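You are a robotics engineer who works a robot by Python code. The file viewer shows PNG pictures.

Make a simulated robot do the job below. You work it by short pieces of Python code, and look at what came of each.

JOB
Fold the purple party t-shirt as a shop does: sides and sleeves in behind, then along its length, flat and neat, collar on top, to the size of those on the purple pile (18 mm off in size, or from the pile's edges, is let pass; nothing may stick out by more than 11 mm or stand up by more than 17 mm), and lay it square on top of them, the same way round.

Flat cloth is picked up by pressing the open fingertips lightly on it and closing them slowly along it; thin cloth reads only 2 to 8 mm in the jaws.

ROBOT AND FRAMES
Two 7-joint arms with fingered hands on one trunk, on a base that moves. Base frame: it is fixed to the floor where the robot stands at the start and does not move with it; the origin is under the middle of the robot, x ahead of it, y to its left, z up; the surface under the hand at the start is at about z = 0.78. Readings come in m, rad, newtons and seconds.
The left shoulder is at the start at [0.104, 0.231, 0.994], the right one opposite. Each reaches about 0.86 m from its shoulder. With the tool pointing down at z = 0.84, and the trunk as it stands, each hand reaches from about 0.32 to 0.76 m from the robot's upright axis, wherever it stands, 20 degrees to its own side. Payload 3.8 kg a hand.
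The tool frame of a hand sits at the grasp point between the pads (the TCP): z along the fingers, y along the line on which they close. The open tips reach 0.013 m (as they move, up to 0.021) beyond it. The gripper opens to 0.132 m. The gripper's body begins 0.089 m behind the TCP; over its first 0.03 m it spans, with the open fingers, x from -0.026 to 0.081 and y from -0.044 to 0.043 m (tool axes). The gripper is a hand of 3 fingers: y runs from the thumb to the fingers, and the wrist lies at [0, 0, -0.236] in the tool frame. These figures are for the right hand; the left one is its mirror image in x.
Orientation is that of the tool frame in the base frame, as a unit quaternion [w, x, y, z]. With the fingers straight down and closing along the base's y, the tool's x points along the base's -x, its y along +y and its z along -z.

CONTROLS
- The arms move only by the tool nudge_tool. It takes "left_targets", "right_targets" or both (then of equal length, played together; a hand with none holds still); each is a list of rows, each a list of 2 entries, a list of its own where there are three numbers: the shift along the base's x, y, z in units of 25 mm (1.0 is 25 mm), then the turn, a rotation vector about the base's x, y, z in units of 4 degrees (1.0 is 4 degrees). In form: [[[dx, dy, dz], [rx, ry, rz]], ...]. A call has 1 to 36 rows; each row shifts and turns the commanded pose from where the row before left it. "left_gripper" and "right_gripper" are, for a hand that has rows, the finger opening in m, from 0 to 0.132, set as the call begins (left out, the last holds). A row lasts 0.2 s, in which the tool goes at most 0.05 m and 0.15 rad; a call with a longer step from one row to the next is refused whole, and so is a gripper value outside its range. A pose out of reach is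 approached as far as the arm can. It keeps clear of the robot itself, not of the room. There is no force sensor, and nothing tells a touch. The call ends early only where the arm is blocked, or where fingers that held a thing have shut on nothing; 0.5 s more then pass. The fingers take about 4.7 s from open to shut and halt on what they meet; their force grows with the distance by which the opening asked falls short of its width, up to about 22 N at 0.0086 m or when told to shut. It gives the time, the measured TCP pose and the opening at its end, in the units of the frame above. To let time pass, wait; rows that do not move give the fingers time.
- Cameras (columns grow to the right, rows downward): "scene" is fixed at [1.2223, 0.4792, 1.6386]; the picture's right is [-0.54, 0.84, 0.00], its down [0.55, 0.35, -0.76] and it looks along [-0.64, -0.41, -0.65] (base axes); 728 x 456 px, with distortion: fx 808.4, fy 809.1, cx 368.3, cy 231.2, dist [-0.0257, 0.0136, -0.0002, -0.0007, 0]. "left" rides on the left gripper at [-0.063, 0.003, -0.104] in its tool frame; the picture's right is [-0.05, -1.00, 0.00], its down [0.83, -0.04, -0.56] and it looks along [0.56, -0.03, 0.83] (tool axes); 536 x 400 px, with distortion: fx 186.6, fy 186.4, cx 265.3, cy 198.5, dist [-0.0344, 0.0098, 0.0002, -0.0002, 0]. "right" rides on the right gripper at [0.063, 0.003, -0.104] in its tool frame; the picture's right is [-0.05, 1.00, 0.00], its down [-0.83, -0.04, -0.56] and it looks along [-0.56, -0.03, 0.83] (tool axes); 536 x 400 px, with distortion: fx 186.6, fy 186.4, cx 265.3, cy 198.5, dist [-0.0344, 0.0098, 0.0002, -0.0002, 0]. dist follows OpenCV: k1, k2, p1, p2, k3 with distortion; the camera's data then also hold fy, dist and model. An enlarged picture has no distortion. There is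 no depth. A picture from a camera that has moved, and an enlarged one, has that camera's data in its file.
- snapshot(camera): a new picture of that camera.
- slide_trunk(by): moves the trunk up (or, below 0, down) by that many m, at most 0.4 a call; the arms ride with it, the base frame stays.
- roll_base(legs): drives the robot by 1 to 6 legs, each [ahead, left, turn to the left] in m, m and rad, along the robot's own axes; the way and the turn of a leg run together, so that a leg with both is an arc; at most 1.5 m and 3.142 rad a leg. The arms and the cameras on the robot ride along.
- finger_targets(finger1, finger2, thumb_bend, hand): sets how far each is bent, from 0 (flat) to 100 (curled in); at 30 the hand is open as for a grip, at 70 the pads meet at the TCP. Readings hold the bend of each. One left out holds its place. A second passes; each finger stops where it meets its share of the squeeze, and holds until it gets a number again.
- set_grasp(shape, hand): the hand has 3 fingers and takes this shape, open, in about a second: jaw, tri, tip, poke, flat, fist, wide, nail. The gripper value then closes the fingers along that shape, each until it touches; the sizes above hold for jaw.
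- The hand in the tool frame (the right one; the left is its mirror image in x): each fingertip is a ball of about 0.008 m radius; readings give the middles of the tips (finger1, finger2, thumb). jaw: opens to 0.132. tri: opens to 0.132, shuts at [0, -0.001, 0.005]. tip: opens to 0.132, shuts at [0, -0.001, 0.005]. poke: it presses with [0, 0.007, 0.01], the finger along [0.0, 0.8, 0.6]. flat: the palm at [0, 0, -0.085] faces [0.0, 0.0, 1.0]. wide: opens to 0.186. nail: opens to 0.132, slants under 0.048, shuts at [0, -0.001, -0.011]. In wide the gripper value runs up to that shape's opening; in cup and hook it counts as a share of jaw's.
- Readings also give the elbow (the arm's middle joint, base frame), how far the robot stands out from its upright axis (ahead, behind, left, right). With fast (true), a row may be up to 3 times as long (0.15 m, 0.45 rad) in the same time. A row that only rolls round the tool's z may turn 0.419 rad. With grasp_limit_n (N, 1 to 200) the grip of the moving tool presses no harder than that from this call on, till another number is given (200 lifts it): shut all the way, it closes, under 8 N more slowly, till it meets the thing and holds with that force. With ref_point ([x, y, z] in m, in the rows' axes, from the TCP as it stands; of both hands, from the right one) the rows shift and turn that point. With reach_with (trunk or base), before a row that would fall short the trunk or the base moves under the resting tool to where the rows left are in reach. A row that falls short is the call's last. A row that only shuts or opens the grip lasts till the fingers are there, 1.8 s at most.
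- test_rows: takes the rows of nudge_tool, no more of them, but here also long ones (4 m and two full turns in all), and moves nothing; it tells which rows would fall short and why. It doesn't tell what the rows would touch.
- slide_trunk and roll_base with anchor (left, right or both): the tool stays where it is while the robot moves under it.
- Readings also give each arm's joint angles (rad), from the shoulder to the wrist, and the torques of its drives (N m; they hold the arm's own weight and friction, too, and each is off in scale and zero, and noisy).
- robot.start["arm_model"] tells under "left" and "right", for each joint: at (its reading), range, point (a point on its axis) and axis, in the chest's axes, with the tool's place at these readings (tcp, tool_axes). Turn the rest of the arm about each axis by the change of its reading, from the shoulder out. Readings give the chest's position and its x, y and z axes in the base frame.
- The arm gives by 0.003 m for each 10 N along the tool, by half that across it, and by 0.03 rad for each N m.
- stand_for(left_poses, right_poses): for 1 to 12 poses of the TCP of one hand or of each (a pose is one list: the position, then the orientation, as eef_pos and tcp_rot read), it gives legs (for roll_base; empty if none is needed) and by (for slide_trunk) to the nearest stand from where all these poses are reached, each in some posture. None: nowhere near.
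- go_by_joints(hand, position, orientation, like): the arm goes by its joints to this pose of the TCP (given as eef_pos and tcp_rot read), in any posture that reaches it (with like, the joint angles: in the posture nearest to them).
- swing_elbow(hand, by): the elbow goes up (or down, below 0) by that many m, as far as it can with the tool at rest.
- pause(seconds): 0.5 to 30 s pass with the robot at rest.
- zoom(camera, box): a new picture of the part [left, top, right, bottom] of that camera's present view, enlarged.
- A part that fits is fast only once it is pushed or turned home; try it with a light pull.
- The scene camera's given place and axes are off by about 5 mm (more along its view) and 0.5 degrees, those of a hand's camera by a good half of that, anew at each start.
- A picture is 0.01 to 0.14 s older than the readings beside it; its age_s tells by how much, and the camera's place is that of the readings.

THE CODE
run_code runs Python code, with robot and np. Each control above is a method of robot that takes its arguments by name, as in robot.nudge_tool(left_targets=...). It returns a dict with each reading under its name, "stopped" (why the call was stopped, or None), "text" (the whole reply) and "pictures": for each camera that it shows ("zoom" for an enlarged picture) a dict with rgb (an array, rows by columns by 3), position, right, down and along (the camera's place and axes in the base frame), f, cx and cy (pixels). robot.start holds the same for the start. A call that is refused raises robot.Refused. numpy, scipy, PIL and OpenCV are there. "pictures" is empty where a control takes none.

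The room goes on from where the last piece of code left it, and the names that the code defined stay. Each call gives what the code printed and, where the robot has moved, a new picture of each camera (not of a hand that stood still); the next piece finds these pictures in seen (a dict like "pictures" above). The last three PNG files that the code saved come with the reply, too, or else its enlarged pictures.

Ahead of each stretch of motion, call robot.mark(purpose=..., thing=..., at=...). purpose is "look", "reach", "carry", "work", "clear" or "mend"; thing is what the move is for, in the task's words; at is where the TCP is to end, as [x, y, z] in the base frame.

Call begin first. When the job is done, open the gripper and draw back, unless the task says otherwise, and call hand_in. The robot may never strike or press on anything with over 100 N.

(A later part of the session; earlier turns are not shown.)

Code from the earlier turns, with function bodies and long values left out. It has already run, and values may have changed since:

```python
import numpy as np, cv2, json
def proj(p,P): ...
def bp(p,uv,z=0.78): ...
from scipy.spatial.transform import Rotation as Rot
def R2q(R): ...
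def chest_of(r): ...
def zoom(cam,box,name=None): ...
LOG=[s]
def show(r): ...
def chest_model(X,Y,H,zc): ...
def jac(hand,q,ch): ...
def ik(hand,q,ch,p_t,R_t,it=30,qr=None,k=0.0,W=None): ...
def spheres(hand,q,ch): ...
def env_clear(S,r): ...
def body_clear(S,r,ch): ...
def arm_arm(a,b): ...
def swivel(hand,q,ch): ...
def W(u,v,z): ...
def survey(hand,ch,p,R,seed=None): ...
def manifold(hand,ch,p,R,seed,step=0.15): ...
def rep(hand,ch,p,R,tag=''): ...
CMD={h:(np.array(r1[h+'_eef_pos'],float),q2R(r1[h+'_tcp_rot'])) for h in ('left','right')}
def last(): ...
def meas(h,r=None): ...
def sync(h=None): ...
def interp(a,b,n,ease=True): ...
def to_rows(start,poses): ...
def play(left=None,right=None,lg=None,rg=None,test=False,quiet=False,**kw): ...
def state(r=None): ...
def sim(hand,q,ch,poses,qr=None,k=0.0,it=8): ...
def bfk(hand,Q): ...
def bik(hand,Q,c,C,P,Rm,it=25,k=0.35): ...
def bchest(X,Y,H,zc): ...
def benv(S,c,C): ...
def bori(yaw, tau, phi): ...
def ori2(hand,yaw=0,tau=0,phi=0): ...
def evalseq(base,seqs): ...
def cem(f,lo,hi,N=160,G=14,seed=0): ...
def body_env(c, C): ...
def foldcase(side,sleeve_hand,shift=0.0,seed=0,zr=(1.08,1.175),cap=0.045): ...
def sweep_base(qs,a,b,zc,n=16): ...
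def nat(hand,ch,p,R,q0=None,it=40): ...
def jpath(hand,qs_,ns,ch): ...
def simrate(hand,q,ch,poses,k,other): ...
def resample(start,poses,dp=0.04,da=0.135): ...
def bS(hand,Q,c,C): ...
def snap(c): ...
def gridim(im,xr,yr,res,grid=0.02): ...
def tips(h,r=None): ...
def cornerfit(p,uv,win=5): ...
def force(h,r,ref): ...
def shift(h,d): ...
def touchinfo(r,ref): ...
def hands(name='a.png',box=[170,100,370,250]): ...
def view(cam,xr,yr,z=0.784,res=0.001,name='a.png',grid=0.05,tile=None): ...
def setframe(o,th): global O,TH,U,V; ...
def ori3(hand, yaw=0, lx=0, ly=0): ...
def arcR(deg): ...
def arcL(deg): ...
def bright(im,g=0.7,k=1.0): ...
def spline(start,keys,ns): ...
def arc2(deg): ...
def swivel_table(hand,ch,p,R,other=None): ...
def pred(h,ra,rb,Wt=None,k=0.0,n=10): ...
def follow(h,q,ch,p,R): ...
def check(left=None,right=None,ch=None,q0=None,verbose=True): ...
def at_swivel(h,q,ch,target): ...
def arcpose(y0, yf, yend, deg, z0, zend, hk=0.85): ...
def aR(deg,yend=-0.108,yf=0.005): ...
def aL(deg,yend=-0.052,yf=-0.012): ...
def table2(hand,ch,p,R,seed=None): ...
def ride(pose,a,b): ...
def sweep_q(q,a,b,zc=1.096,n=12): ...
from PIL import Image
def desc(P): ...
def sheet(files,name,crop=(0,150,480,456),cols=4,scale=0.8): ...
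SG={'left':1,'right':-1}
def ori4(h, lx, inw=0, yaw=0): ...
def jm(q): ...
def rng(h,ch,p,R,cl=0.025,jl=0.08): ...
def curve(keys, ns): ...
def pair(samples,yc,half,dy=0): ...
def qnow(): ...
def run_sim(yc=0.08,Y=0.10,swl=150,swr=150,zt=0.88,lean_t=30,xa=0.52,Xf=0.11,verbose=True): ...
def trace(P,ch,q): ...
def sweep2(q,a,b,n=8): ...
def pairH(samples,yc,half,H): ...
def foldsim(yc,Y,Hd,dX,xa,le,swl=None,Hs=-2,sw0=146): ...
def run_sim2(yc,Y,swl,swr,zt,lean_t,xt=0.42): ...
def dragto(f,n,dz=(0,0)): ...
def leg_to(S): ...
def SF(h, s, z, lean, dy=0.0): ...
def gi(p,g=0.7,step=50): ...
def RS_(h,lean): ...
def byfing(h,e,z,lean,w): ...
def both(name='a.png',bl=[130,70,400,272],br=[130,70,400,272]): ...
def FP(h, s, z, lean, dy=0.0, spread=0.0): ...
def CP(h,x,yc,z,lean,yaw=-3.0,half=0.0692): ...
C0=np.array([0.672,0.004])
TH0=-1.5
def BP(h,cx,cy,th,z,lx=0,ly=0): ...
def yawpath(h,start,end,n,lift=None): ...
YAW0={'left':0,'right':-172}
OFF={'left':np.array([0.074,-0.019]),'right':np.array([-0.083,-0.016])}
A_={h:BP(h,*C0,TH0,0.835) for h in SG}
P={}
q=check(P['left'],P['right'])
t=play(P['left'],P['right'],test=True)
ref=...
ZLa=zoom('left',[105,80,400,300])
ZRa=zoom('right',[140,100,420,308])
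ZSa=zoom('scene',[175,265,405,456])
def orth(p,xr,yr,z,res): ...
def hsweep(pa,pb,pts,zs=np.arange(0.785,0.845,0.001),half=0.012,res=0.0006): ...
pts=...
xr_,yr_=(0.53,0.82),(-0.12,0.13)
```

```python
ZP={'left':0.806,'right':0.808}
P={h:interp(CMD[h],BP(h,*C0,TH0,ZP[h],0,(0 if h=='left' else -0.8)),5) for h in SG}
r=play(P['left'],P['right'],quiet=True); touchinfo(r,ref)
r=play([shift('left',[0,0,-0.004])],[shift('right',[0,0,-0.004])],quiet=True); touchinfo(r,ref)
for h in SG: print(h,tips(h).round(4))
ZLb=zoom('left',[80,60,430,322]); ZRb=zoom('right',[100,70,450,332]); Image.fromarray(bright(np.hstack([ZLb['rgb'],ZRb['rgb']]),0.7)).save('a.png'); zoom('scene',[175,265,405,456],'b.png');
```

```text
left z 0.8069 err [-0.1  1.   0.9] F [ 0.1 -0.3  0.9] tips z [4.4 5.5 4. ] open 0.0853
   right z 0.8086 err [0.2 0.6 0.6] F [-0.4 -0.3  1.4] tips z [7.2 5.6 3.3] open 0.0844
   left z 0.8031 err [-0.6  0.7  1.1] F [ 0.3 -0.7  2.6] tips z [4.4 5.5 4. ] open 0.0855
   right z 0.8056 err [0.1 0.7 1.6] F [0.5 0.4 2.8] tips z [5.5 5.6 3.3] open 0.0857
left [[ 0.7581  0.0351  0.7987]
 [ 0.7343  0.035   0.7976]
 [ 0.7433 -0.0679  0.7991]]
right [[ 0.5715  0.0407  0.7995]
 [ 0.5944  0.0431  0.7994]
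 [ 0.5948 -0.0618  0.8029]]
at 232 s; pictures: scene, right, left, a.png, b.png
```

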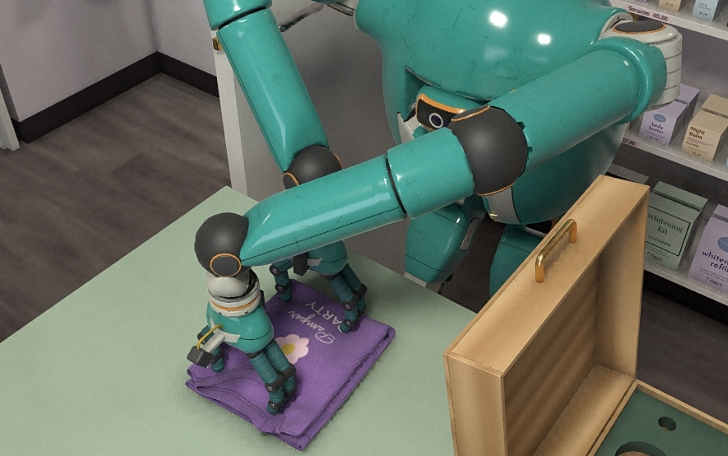

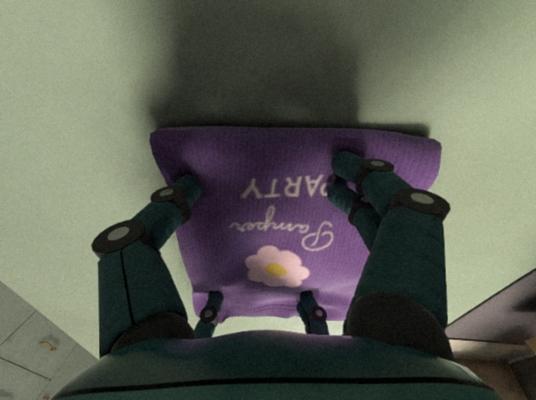

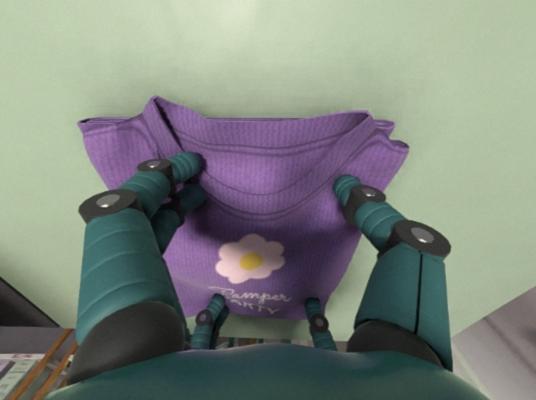

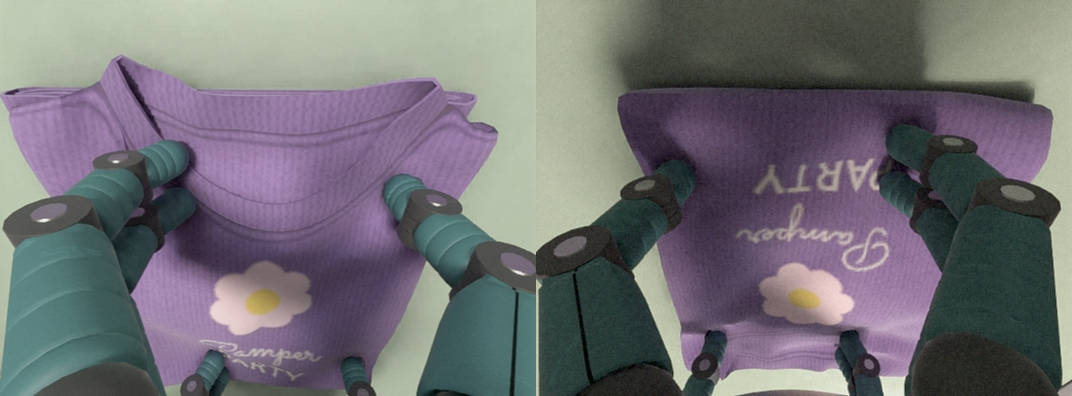

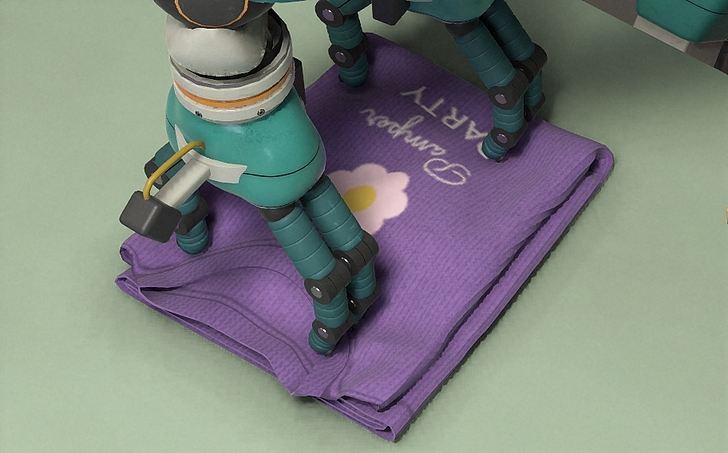

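```python
LY={'left':0.3,'right':1.0}
def BP(h,cx,cy,th,z):
    Rz_=Rot.from_euler('z',th,degrees=True); o=Rz_.apply([*OFF[h],0])
    return (np.array([cx+o[0],cy+o[1],z]),Rz_*ori3(h,YAW0[h],0,LY[h]))
ZP={'left':0.7995,'right':0.8015}
robot.mark(purpose='work',thing='purple party t-shirt',at=[float(x) for x in BP('left',0.498,0.03,86.5,0.80)[0]])
KS=curve([(0.672,0.004,TH0),(0.637,0.011,42),(0.580,0.022,79),(0.54,0.028,86.5),(0.50,0.03,86.5)],[10,9,4,4])
P={h:[BP(h,*C0,TH0,ZP[h])]*2+[BP(h,*s,ZP[h]) for s in KS[:7]] for h in SG}
q=check(P['left'],P['right'])
r=play(P['left'],P['right'],quiet=True); touchinfo(r,ref); state()
ZLc=zoom('left',[80,60,430,322]); ZRc=zoom('right',[100,70,450,332])
Image.fromarray(bright(np.vstack([np.hstack([ZLb['rgb'],ZRb['rgb']]),np.hstack([ZLc['rgb'],ZRc['rgb']])]),0.7)).save('a.png'); zoom('scene',[175,255,415,456],'b.png');
```

```text
clear {'left': (0.021, 'lid4@8'), 'right': (0.038, 'lever0@3')} arm-arm (0.032, 0) body (0.095, 0) ikerr {'left': 0.0, 'right': 0.0} step [0.008 0.078] 
  q end [ 2.19  0.49 -1.99  1.19 -1.07  1.08 -0.07] 129 [ 2.46  0.7  -2.27  1.95 -1.19  0.7   2.26] 142
   left z 0.802 err [-0.7 -0.3  2.5] F [ 1.2 -2.   3.9] tips z [4.4 5.5 5.3] open 0.0867
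   right z 0.8038 err [0.8 1.2 2.3] F [0.2 2.  5. ] tips z [4.8 5.6 4.6] open 0.0867
left sw 130 (0.024, 'lid4') body 0.12 err mm [-0.7 -0.3  2.5] deg [-0.1 -0.2 -0.4]
right sw 142 (0.037, 'lever0') body 0.144 err mm [0.8 1.2 2.3] deg [ 0.1 -0.3 -0.3]
arm-arm 0.063
at 234 s; pictures: scene, right, left, a.png, b.png
```

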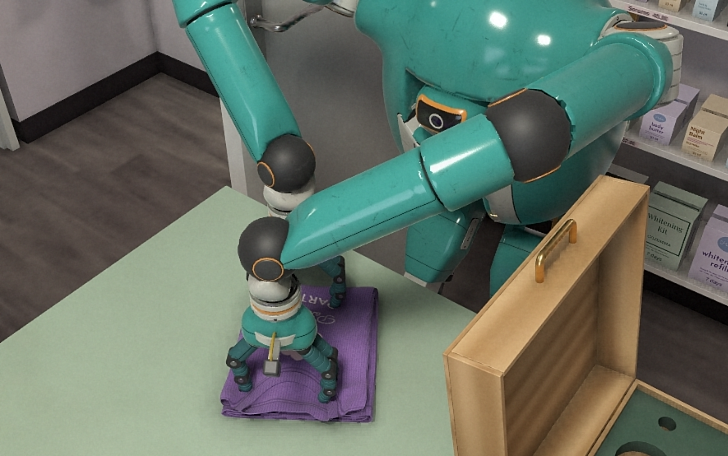

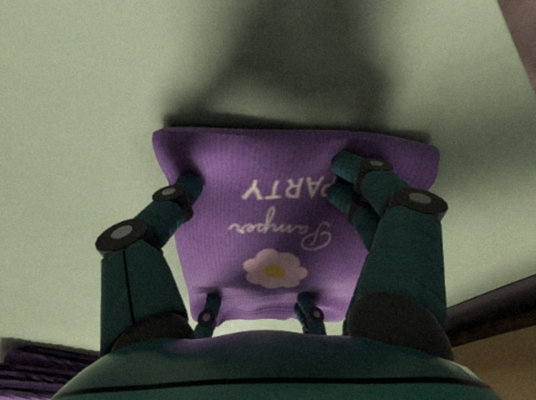

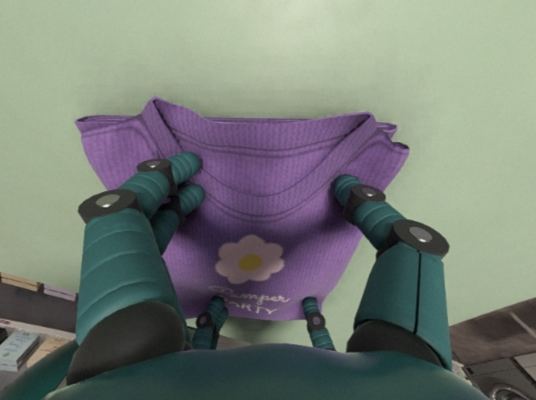

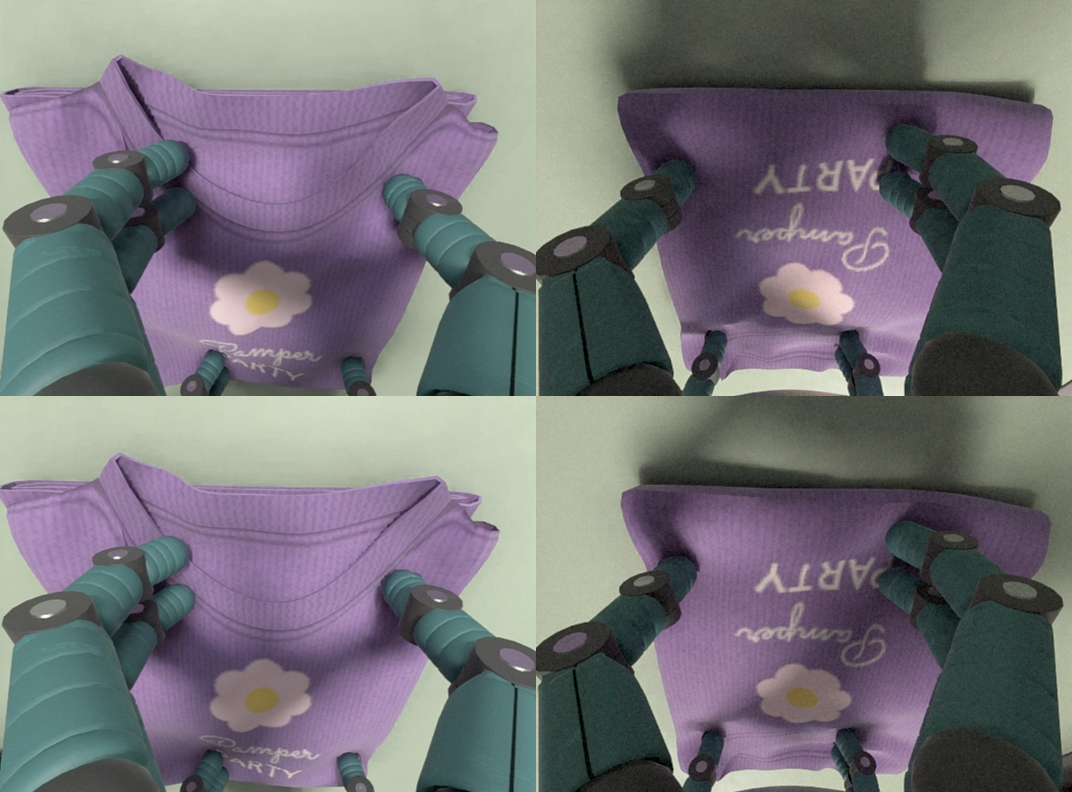

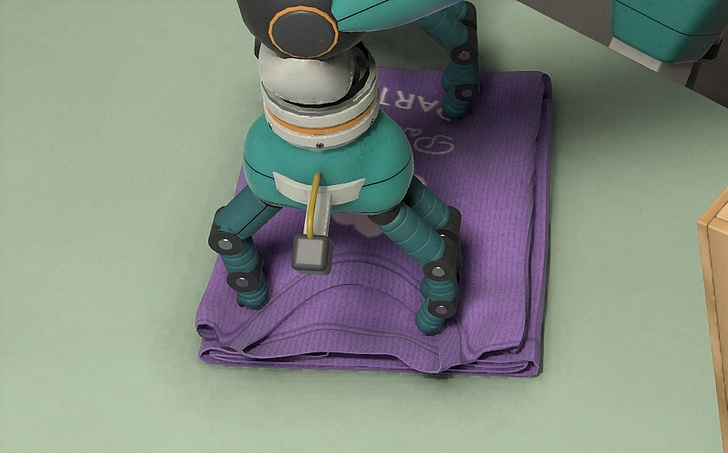

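```python
P={h:[BP(h,*s,ZP[h]) for s in KS[7:23]] for h in SG}
q=check(P['left'],P['right']); ch=chest_of(last())
qq=qnow(); wmin={'left':(9,''),'right':(9,'')}
for i in range(0,len(P['left']),2):
    for h,sw in (('left',128),('right',130)):
        qq[h],e=follow(h,qq[h],ch,*P[h][i]); q2=at_swivel(h,qq[h],ch,sw); wmin[h]=min(wmin[h],env_clear(*spheres(h,q2,ch)))
print(wmin)
if min(wmin['left'][0],wmin['right'][0])>0.012:
    r=play(P['left'],P['right'],quiet=True); touchinfo(r,ref); state()
    view('scene',(0.38,0.68),(-0.14,0.20),z=0.795,res=0.0005,name='a.png',grid=0.02)
    ZLc=zoom('left',[50,60,430,345]); ZRc=zoom('right',[100,60,480,345]); Image.fromarray(np.hstack([gi(ZLc),gi(ZRc)])).save('b.png')
```

```text
clear {'left': (0.024, 'lid4@0'), 'right': (0.036, 'lever0@10')} arm-arm (0.065, 0) body (0.122, 0) ikerr {'left': 0.0, 'right': 0.0} step [0.013 0.081] 
  q end [ 2.57  0.63 -2.39  2.04 -1.15  0.57  1.35] 150 [ 2.42  0.78 -2.18  2.08 -1.36  0.78  1.43] 135
{'left': (0.004, 'lidhandle7'), 'right': (0.035, 'lever0')}
at 234 s; pictures: none, as the robot has not moved
```

```python
for r_ in LOG[-14:]: print(np.round(r_['left_joint angles'],2),np.round(r_['right_joint angles'],2))
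def follow2(h,q,ch,p,R,j3=-2.0):
    q,e=follow(h,q,ch,p,R)
    for _ in range(12):
        if q[2]>=j3: break
        n=np.linalg.svd(jac(h,q,ch)[3])[2][-1]
        if abs(n[2])<0.05: break
        q2,e2=ik(h,q+0.04*n*np.sign(n[2]),ch,np.asarray(p,float),R.as_matrix(),it=6)
        if e2>e+1e-4 or q2[5]>1.75: break
        q,e=q2,e2
    return q,e
def trace2(P,ch=None,q=None,verbose=True):
    ch=ch or chest_of(last()); q=dict(q or qnow()); w={'left':(9,''),'right':(9,'')}; b=9; em=0; aa=9
    n=len(P.get('left') or P.get('right'))
    for i in range(n):
        S={}
        for h in SG:
            if P.get(h): q[h],e=follow2(h,q[h],ch,*P[h][i]); em=max(em,e)
            S[h]=spheres(h,q[h],ch); c_=env_clear(*S[h]); w[h]=min(w[h],(c_[0],c_[1]+'@%d'%i)); b=min(b,body_clear(*S[h],ch))
        aa=min(aa,arm_arm(S['left'],S['right']))
    if verbose: print(w,'body',b,'aa',aa,'ik %.4f'%em,'sw',[round(swivel(h,q[h],ch)) for h in SG],q['left'].round(2),q['right'].round(2))
    return q
s0=KS[6]; print(s0)
for keys,ns in [([s0,(0.615,-0.012,55),(0.575,-0.02,78),(0.535,-0.005,86.5),(0.50,0.025,86.5)],[6,5,4,5]),([s0,(0.605,-0.02,48),(0.57,-0.03,72),(0.53,-0.015,86.5),(0.50,0.025,86.5)],[6,5,4,5]),([s0,(0.60,0.0,45),(0.565,-0.005,68),(0.53,0.005,84),(0.50,0.025,86.5)],[6,5,4,5])]:
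    K_=curve(keys,ns); trace2({h:[BP(h,*s,ZP[h]) for s in K_] for h in SG})
```

```text
[ 2.67  0.91 -1.88  1.78 -1.04  1.27  1.16] [ 2.69  1.02 -1.9   1.87 -1.07  1.28  1.27]
[ 2.52  0.84 -1.89  1.64 -1.    1.27  1.07] [ 2.53  0.95 -1.92  1.72 -1.01  1.26  1.13]
[ 2.52  0.84 -1.89  1.64 -1.    1.27  1.07] [ 2.53  0.95 -1.92  1.73 -1.01  1.26  1.13]
[ 2.52  0.91 -1.87  2.13 -0.78  1.16  1.33] [ 2.54  1.02 -1.91  2.22 -0.8   1.13  1.37]
[ 2.54  0.8  -1.88  1.77 -0.96  1.22  1.21] [ 2.55  1.06 -1.96  1.94 -1.02  1.23  1.19]
[ 2.79  0.66 -2.25  1.76 -0.64  1.    0.97] [ 2.55  1.06 -1.96  1.94 -1.03  1.22  1.2 ]
[ 2.24  0.53 -2.06  1.05 -0.74  1.35  0.67] [ 2.17  0.68 -1.91  1.18 -0.91  1.38  0.79]
[ 2.12  0.4  -2.05  0.72 -0.75  1.44  0.53] [ 2.08  0.56 -1.9   0.9  -0.92  1.42  0.66]
[ 2.34  0.54 -2.12  1.   -0.9   1.12  0.69] [ 2.28  0.67 -1.97  1.12 -1.09  1.16  0.82]
[ 2.34  0.54 -2.12  1.   -0.9   1.12  0.69] [ 2.28  0.67 -1.97  1.12 -1.09  1.16  0.82]
[ 2.18  0.36 -1.87  0.94 -1.06  1.24 -0.67] [ 2.56  0.61 -2.25  1.88 -1.02  0.74  2.75]
[ 2.14  0.34 -1.89  0.91 -1.08  1.21 -0.67] [ 2.53  0.55 -2.29  1.86 -1.04  0.68  2.78]
[ 2.13  0.33 -1.89  0.91 -1.09  1.2  -0.67] [ 2.53  0.55 -2.3   1.86 -1.04  0.67  2.78]
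[ 2.22  0.49 -2.01  1.2  -1.04  1.07 -0.08] [ 2.48  0.7  -2.27  1.95 -1.19  0.7   2.27]
[ 0.6499556   0.00844102 29.21282767]
{'left': (0.011, 'lidhandle7@18'), 'right': (0.033, 'lever0@1')} body 0.122 aa 0.065 ik 0.0000 sw [124, 122] [ 2.27  0.84 -1.99  2.18 -1.54  0.94  1.67] [ 2.24  0.89 -1.96  2.23 -1.56  0.97  1.63]
{'left': (0.013, 'lidhandle7@18'), 'right': (0.029, 'door3@10')} body 0.121 aa 0.065 ik 0.0000 sw [125, 120] [ 2.28  0.83 -2.    2.18 -1.54  0.93  1.67] [ 2.22  0.89 -1.93  2.23 -1.57  1.    1.63]
{'left': (0.01, 'lidhandle7@16'), 'right': (0.033, 'lever0@10')} body 0.123 aa 0.065 ik 0.0000 sw [125, 122] [ 2.28  0.83 -2.    2.18 -1.54  0.93  1.67] [ 2.25  0.88 -1.96  2.23 -1.56  0.97  1.63]
at 234 s; pictures: none, as the robot has not moved
```

```python
K_=curve([s0,(0.615,-0.006,55),(0.575,-0.006,79),(0.535,0.008,86.5)],[6,6,5])
P={h:[BP(h,*s,ZP[h]) for s in K_] for h in SG}; trace2(P); q=check(P['left'],P['right'])
r=play(P['left'],P['right'],quiet=True); touchinfo(r,ref); state()
view('scene',(0.38,0.68),(-0.16,0.18),z=0.795,res=0.0005,name='a.png',grid=0.02)
ZLc=zoom('left',[50,60,430,345]); ZRc=zoom('right',[100,60,480,345]); Image.fromarray(np.hstack([gi(ZLc),gi(ZRc)])).save('b.png')
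```

```text
{'left': (0.009, 'lidhandle6@5'), 'right': (0.033, 'lever0@1')} body 0.123 aa 0.065 ik 0.0000 sw [126, 122] [ 2.28  0.78 -2.    2.03 -1.44  0.93  1.54] [ 2.23  0.94 -1.97  2.13 -1.51  0.98  1.47]
clear {'left': (0.025, 'lid4@0'), 'right': (0.036, 'lever0@10')} arm-arm (0.065, 0) body (0.121, 0) ikerr {'left': 0.0, 'right': 0.0} step [0.012 0.08 ] 
  q end [ 2.58  0.57 -2.37  2.02 -1.12  0.56  1.37] 151 [ 2.43  0.83 -2.22  2.13 -1.39  0.76  1.43] 136
   left z 0.8021 err [ 0.2 -0.4  2.6] F [ 2.  -2.2 13.3] tips z [5.5 6.3 4.1] open 0.0884
   right z 0.8036 err [0.5 0.5 2.1] F [ 2.4 -0.2  7. ] tips z [4.8 5.6 4. ] open 0.0865
left sw 142 (0.069, 'lidhandle8') body 0.137 err mm [ 0.2 -0.4  2.6] deg [-0.3 -0.  -0.2]
right sw 133 (0.036, 'lever0') body 0.165 err mm [0.5 0.5 2.1] deg [ 0.1 -0.   0.1]
arm-arm 0.064
at 240 s; pictures: scene, right, left, a.png, b.png
```

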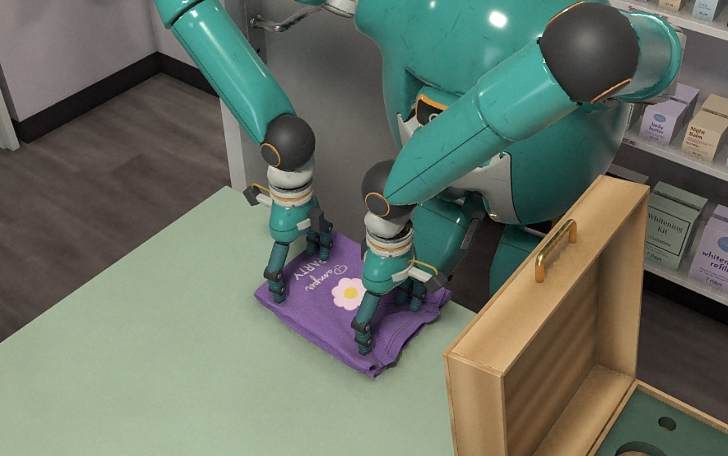

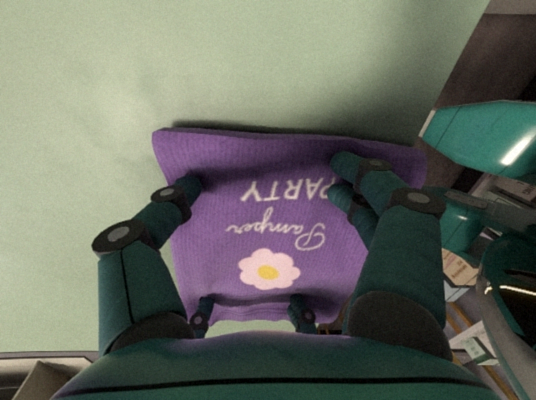

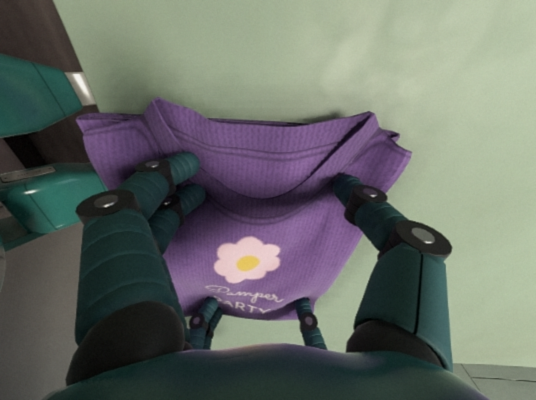

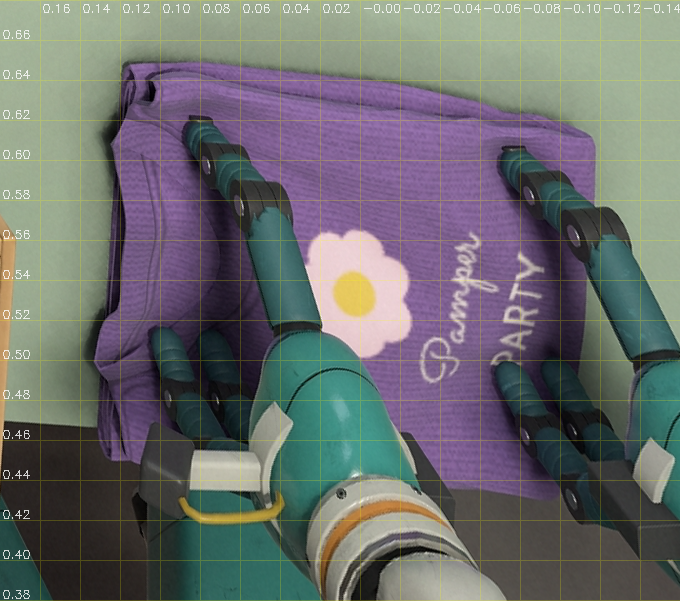

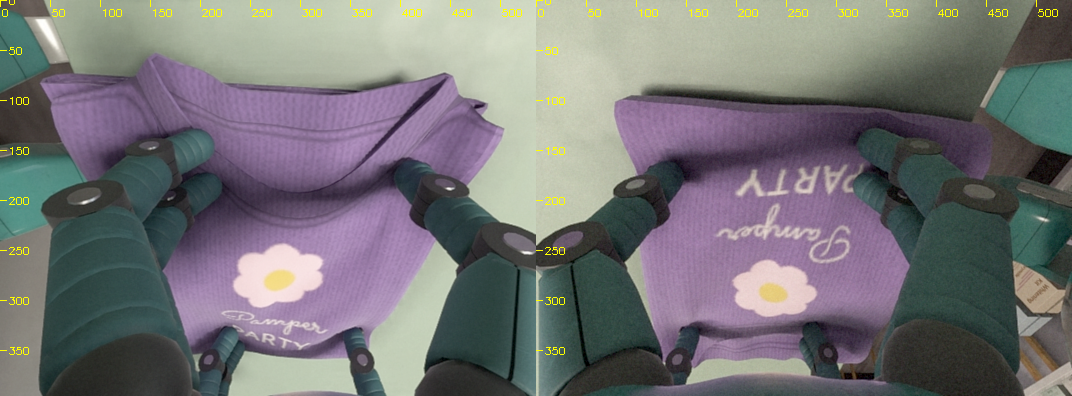

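```python
print('L: hem corner',bp(ZLc,[(41,80)],0.787).round(4),'shoulder',bp(ZLc,[(50,105)],0.80).round(4),'table edge',bp(ZLc,[(22,0),(68,73)],0.781).round(4))
print('R: fold corner',bp(ZRc,[(454,130),(455,170)],0.795).round(4),'table edge',bp(ZRc,[(505,0),(447,118)],0.782).round(4))
for h in SG: print(h,tips(h).round(4))
```

```text
L: hem corner [[0.444  0.1241 0.787 ]] shoulder [[0.4547 0.1166 0.8   ]] table edge [[0.448  0.1524 0.781 ]
 [0.4522 0.1259 0.781 ]]
R: fold corner [[ 0.4422 -0.099   0.795 ]
 [ 0.4303 -0.0777  0.795 ]] table edge [[ 0.4376 -0.149   0.782 ]
 [ 0.4369 -0.1008  0.782 ]]
left [[0.508  0.0958 0.7968]
 [0.5068 0.072  0.7961]
 [0.6116 0.077  0.7978]]
right [[ 0.4966 -0.0918  0.7996]
 [ 0.4942 -0.0682  0.7989]
 [ 0.5994 -0.0699  0.7987]]
at 240 s; pictures: none, as the robot has not moved
```

```python
ZP['left']+=0.0008
P={h:interp(CMD[h],BP(h,0.4965,0.035,86.5,ZP[h]),6) for h in SG}; trace2(P)
r=play(P['left'],P['right'],quiet=True); touchinfo(r,ref); state()
view('scene',(0.38,0.68),(-0.14,0.20),z=0.795,res=0.0005,name='a.png',grid=0.02)
ZLc=zoom('left',[50,60,430,345]); ZRc=zoom('right',[100,60,480,345]); Image.fromarray(np.hstack([gi(ZLc),gi(ZRc)])).save('b.png')
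```

```text
{'left': (0.009, 'lidhandle7@1'), 'right': (0.034, 'lever0@0')} body 0.125 aa 0.065 ik 0.0000 sw [123, 122] [ 2.26  0.87 -1.99  2.21 -1.56  0.95  1.67] [ 2.26  0.85 -1.96  2.22 -1.56  0.96  1.66]
   left z 0.8024 err [ 0.3 -0.   2.1] F [ 2.1 -1.7 15.4] tips z [5.  5.7 4.1] open 0.0869
   right z 0.8029 err [0.5 0.7 1.4] F [ 3.2 -0.1  6. ] tips z [5.4 4.4 4.2] open 0.0817
left sw 137 (0.05, 'lidhandle8') body 0.135 err mm [ 0.3 -0.   2.1] deg [-0.1 -0.2 -0.2]
right sw 134 (0.038, 'lever0') body 0.126 err mm [0.5 0.7 1.4] deg [ 0.1 -0.   0.1]
arm-arm 0.064
at 245 s; pictures: scene, right, left, a.png, b.png
```

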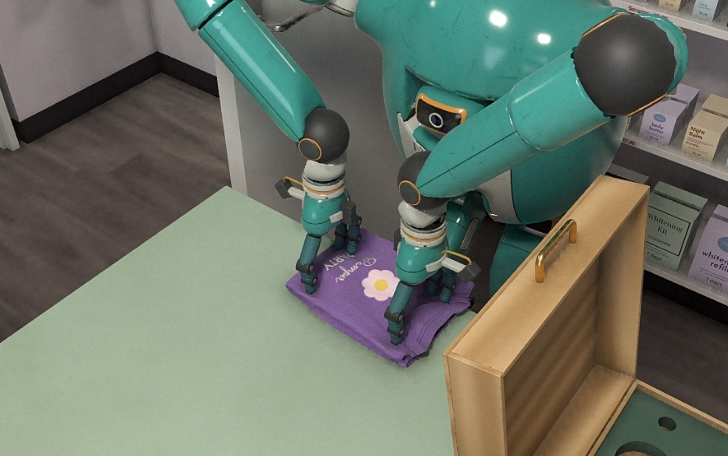

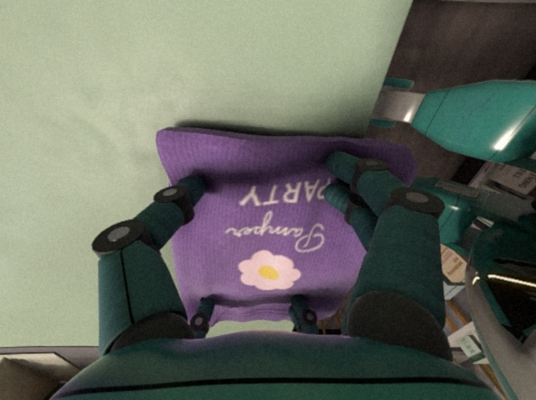

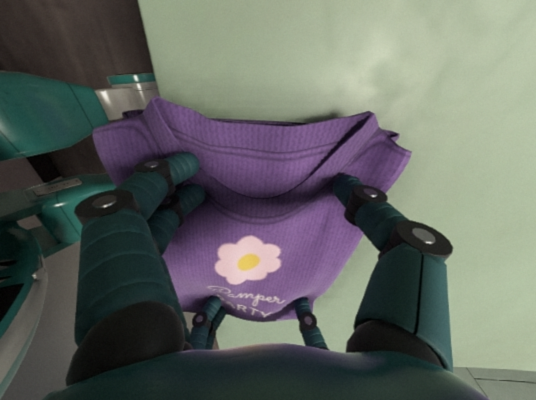

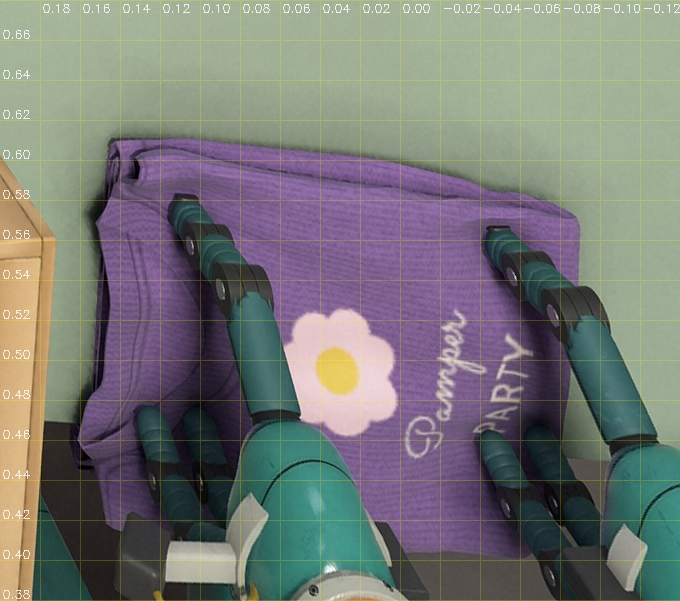

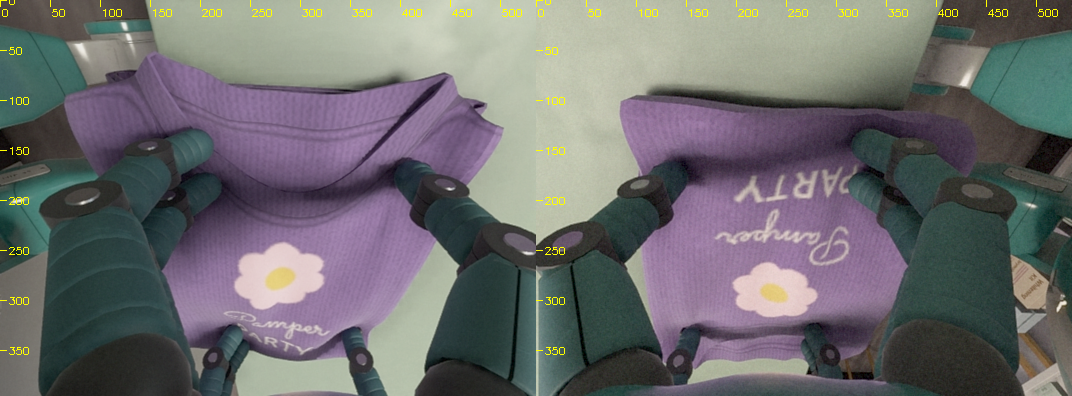

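```python
HS=np.radians(-3.6); UX=np.array([np.cos(HS),np.sin(HS),0])
def edge_x(y): return 0.445+0.063*y
GY={'left':0.118,'right':-0.048}; EX={h:edge_x(GY[h]) for h in SG}
Sa=tuple(last()['robot x, y, heading'])
for Sb in [(0.002,0.06,np.radians(-1)),(0.002,0.075,np.radians(-1)),(0.002,0.07,np.radians(-3))]:
    print('==',Sb); chb=chest_model(*Sb,1.096)
    T_={h:byfing(h,-0.047,0.85,28,0.087) for h in SG}; c={h:ride(T_[h],Sb,Sa) for h in SG}; P={}
    for h in SG:
        u=(CMD[h][0]+[0.0,0,0.04],CMD[h][1]); P[h]=interp(CMD[h],u,2,ease=False)+interp(u,c[h],7)
    q=trace2(P); print(sweep2(q,Sa,Sb))
    K=curve([(-0.047,0.85,28,0.087),(-0.072,0.785,42,0.10),(-0.060,0.728,50,0.11),(-0.010,0.728,52,0.11),(-0.016,0.775,50,0.10),(-0.0125,0.798,48,0.09)],[4,3,3,3,2])
    q=trace2({h:[byfing(h,*s) for s in K] for h in SG},chb,q)
```

```text
== (0.002, 0.06, np.float64(-0.017453292519943295))
{'left': (0.023, 'lidhandle8@0'), 'right': (0.036, 'lever0@0')} body 0.098 aa 0.065 ik 0.0000 sw [127, 125] [ 2.44  0.87 -1.99  2.31 -1.99  1.08  2.03] [ 2.41  0.96 -1.98  2.38 -2.    1.16  2.09]
{'left': (0.055, 'lidhandle8'), 'right': (0.022, 'door6')}
{'left': (0.005, 'lid6@5'), 'right': (0.011, 'lever4@8')} body 0.025 aa 0.074 ik 0.0000 sw [112, 111] [ 2.04  0.79 -1.86  2.38 -2.59  1.57  2.21] [ 2.01  0.85 -1.86  2.45 -2.59  1.64  2.25]
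== (0.002, 0.075, np.float64(-0.017453292519943295))
{'left': (0.023, 'lidhandle8@0'), 'right': (0.036, 'lever0@0')} body 0.097 aa 0.065 ik 0.0000 sw [129, 124] [ 2.47  0.81 -2.    2.28 -1.96  1.07  2.05] [ 2.4   1.01 -1.99  2.41 -2.02  1.15  2.06]
{'left': (0.066, 'lidhandle8'), 'right': (0.017, 'door6')}
{'left': (0.002, 'lid6@5'), 'right': (0.015, 'lever4@8')} body 0.023 aa 0.07 ik 0.0080 sw [114, 112] [ 2.08  0.73 -1.88  2.35 -2.55  1.56  2.25] [ 2.01  0.91 -1.89  2.47 -2.62  1.62  2.24]
== (0.002, 0.07, np.float64(-0.05235987755982989))
{'left': (0.023, 'lidhandle8@0'), 'right': (0.036, 'lever0@0')} body 0.098 aa 0.065 ik 0.0000 sw [127, 126] [ 2.44  0.87 -1.99  2.32 -1.98  1.1   2.06] [ 2.43  0.95 -2.    2.37 -2.01  1.12  2.06]
{'left': (0.056, 'lidhandle8'), 'right': (0.022, 'door6')}
{'left': (-0.006, 'lid6@5'), 'right': (0.009, 'lever5@7')} body 0.024 aa 0.074 ik 0.0000 sw [113, 112] [ 2.05  0.78 -1.87  2.39 -2.57  1.59  2.25] [ 2.02  0.86 -1.87  2.44 -2.61  1.6   2.23]
at 245 s; pictures: none, as the robot has not moved
```

```python
for Sb in [(0.002,0.06,np.radians(-1)),(0.002,0.07,np.radians(0))]:
    print('==',Sb); chb=chest_model(*Sb,1.096)
    T_={h:byfing(h,-0.047,0.85,28,0.087) for h in SG}; c={h:ride(T_[h],Sb,Sa) for h in SG}; P={}
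    for h in SG:
        u=(CMD[h][0]+[0.0,0,0.04],CMD[h][1]); P[h]=interp(CMD[h],u,2,ease=False)+interp(u,c[h],7)
    q=check(P['left'],P['right']); ch=chest_of(last()); q={h:at_swivel(h,q[h],ch,132) for h in SG}; print(sweep2(q,Sa,Sb))
    K=curve([(-0.047,0.85,28,0.087),(-0.072,0.785,42,0.10),(-0.060,0.728,50,0.11),(-0.010,0.728,52,0.11),(-0.016,0.775,50,0.10),(-0.0125,0.798,48,0.09)],[4,3,3,3,2])
    G={h:[byfing(h,*s) for s in K] for h in SG}; q=check(G['left'],G['right'],chb,q)
```

```text
== (0.002, 0.06, np.float64(-0.017453292519943295))
clear {'left': (0.058, 'lidhandle8@0'), 'right': (0.038, 'lever0@0')} arm-arm (0.065, 0) body (0.098, 8) ikerr {'left': 0.0, 'right': 0.0} step [0.02  0.093] 
  q end [ 2.66  0.74 -2.23  2.31 -1.98  0.85  2.15] 142 [ 2.64  0.83 -2.24  2.38 -2.    0.93  2.21] 139
{'left': (0.07, 'lid9'), 'right': (0.038, 'lever0')}
clear {'left': (0.034, 'lid6@6'), 'right': (0.038, 'table16@9')} arm-arm (0.074, 0) body (0.025, 4) ikerr {'left': 0.0, 'right': 0.0} step [0.022 0.063] 
  q end [ 2.38  0.62 -2.2   2.37 -2.53  1.35  2.54] 136 [ 2.56  0.49 -2.42  2.43 -2.51  1.24  2.83] 152
== (0.002, 0.07, np.float64(0.0))
clear {'left': (0.058, 'lidhandle8@0'), 'right': (0.038, 'lever0@0')} arm-arm (0.065, 0) body (0.098, 8) ikerr {'left': 0.0, 'right': 0.0} step [0.02  0.094] 
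  q end [ 2.66  0.69 -2.21  2.27 -1.95  0.84  2.14] 143 [ 2.64  0.89 -2.26  2.41 -2.03  0.94  2.21] 139
{'left': (0.076, 'lid9'), 'right': (0.038, 'lever0')}
clear {'left': (0.037, 'table16@9'), 'right': (0.038, 'table16@9')} arm-arm (0.069, 3) body (0.024, 4) ikerr {'left': 0.0, 'right': 0.0091} step [0.022 0.063] 
  q end [ 2.4   0.57 -2.18  2.34 -2.5   1.33  2.54] 136 [ 2.55  0.53 -2.44  2.46 -2.55  1.26  2.84] 152
at 245 s; pictures: none, as the robot has not moved
```

```python
Sb=(0.001,0.057,np.radians(-1))
robot.mark(purpose='reach',thing='purple party t-shirt',at=[0.447,0.035,0.80])
T_={h:byfing(h,-0.047,0.855,28,0.087) for h in SG}; c={h:ride(T_[h],Sb,Sa) for h in SG}; P={}
for h in SG:
    u=(CMD[h][0]+[0.0,0,0.045],CMD[h][1]); P[h]=interp(CMD[h],u,3,ease=False)+interp(u,c[h],7)
r=play(P['left'],P['right'],quiet=True); state()
w=sweep2(qnow(),Sa,Sb,12); print(w)
if not r['stopped'] and min(w['left'][0],w['right'][0])>0.018:
    r=robot.roll_base(legs=[leg_to(Sb)]); show(r); sync(); state()
    ZL_=zoom('left',[130,85,400,310]); ZR_=zoom('right',[150,85,420,310]); ZS_=zoom('scene',[270,215,490,375])
    Image.fromarray(gi(ZL_)).resize((1072,792),Image.LANCZOS).save('a.png'); Image.fromarray(gi(ZR_)).resize((1072,792),Image.LANCZOS).save('b.png'); Image.fromarray(gi(ZS_)).resize((1092,680),Image.LANCZOS).save('c.png')
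```

```text
left sw 134 (0.083, 'lid9') body 0.101 err mm [0.1 0.6 0.5] deg [0.  0.2 0.1]
right sw 132 (0.039, 'lever0') body 0.098 err mm [0.7 1.1 1. ] deg [ 0.1 -0.   0.1]
arm-arm 0.074
{'left': (0.079, 'lid9'), 'right': (0.038, 'door6')}
stopped None t 248.9
left [0.4477, 0.1193, 0.8847] [0.167, -0.665, 0.706, -0.177] open 0.0882 bend [43.0, 44.0, 43.0] elbow [0.3479, 0.351, 1.2899]
   q [2.566, 0.838, -2.103, 2.321, -1.962, 0.981, 2.066] tau [11.94, 1.67, 3.92, -2.34, -0.32, 0.3, 0.08]
right [0.4376, -0.0468, 0.8847] [0.166, -0.664, 0.708, -0.175] open 0.0846 bend [44.0, 44.0, 45.0] elbow [0.335, -0.269, 1.2861]
   q [2.552, 0.904, -2.103, 2.374, -1.965, 1.04, 2.128] tau [13.13, 3.14, 3.95, -0.42, -0.38, 0.26, 0.0]
robot x, y, heading [-0.0001, 0.0535, -0.012]; stands out [0.51, 0.28, 0.38, 0.4]; chest position [0.0346, 0.0555, 1.0967]; chest axes [[0.9115, -0.0125, -0.4111], [0.0137, 0.9999, 0.0], [0.4111, -0.0056, 0.9116]]; trunk travel left (down, up) [-0.396, 0.085]; 
left sw 134 (0.127, 'lid9') body 0.1 err mm [0. 0. 0.] deg [0. 0. 0.]
right sw 132 (0.04, 'door6') body 0.098 err mm [0. 0. 0.] deg [0. 0. 0.]
arm-arm 0.074
at 249 s; pictures: scene, right, left, a.png, b.png, c.png
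```

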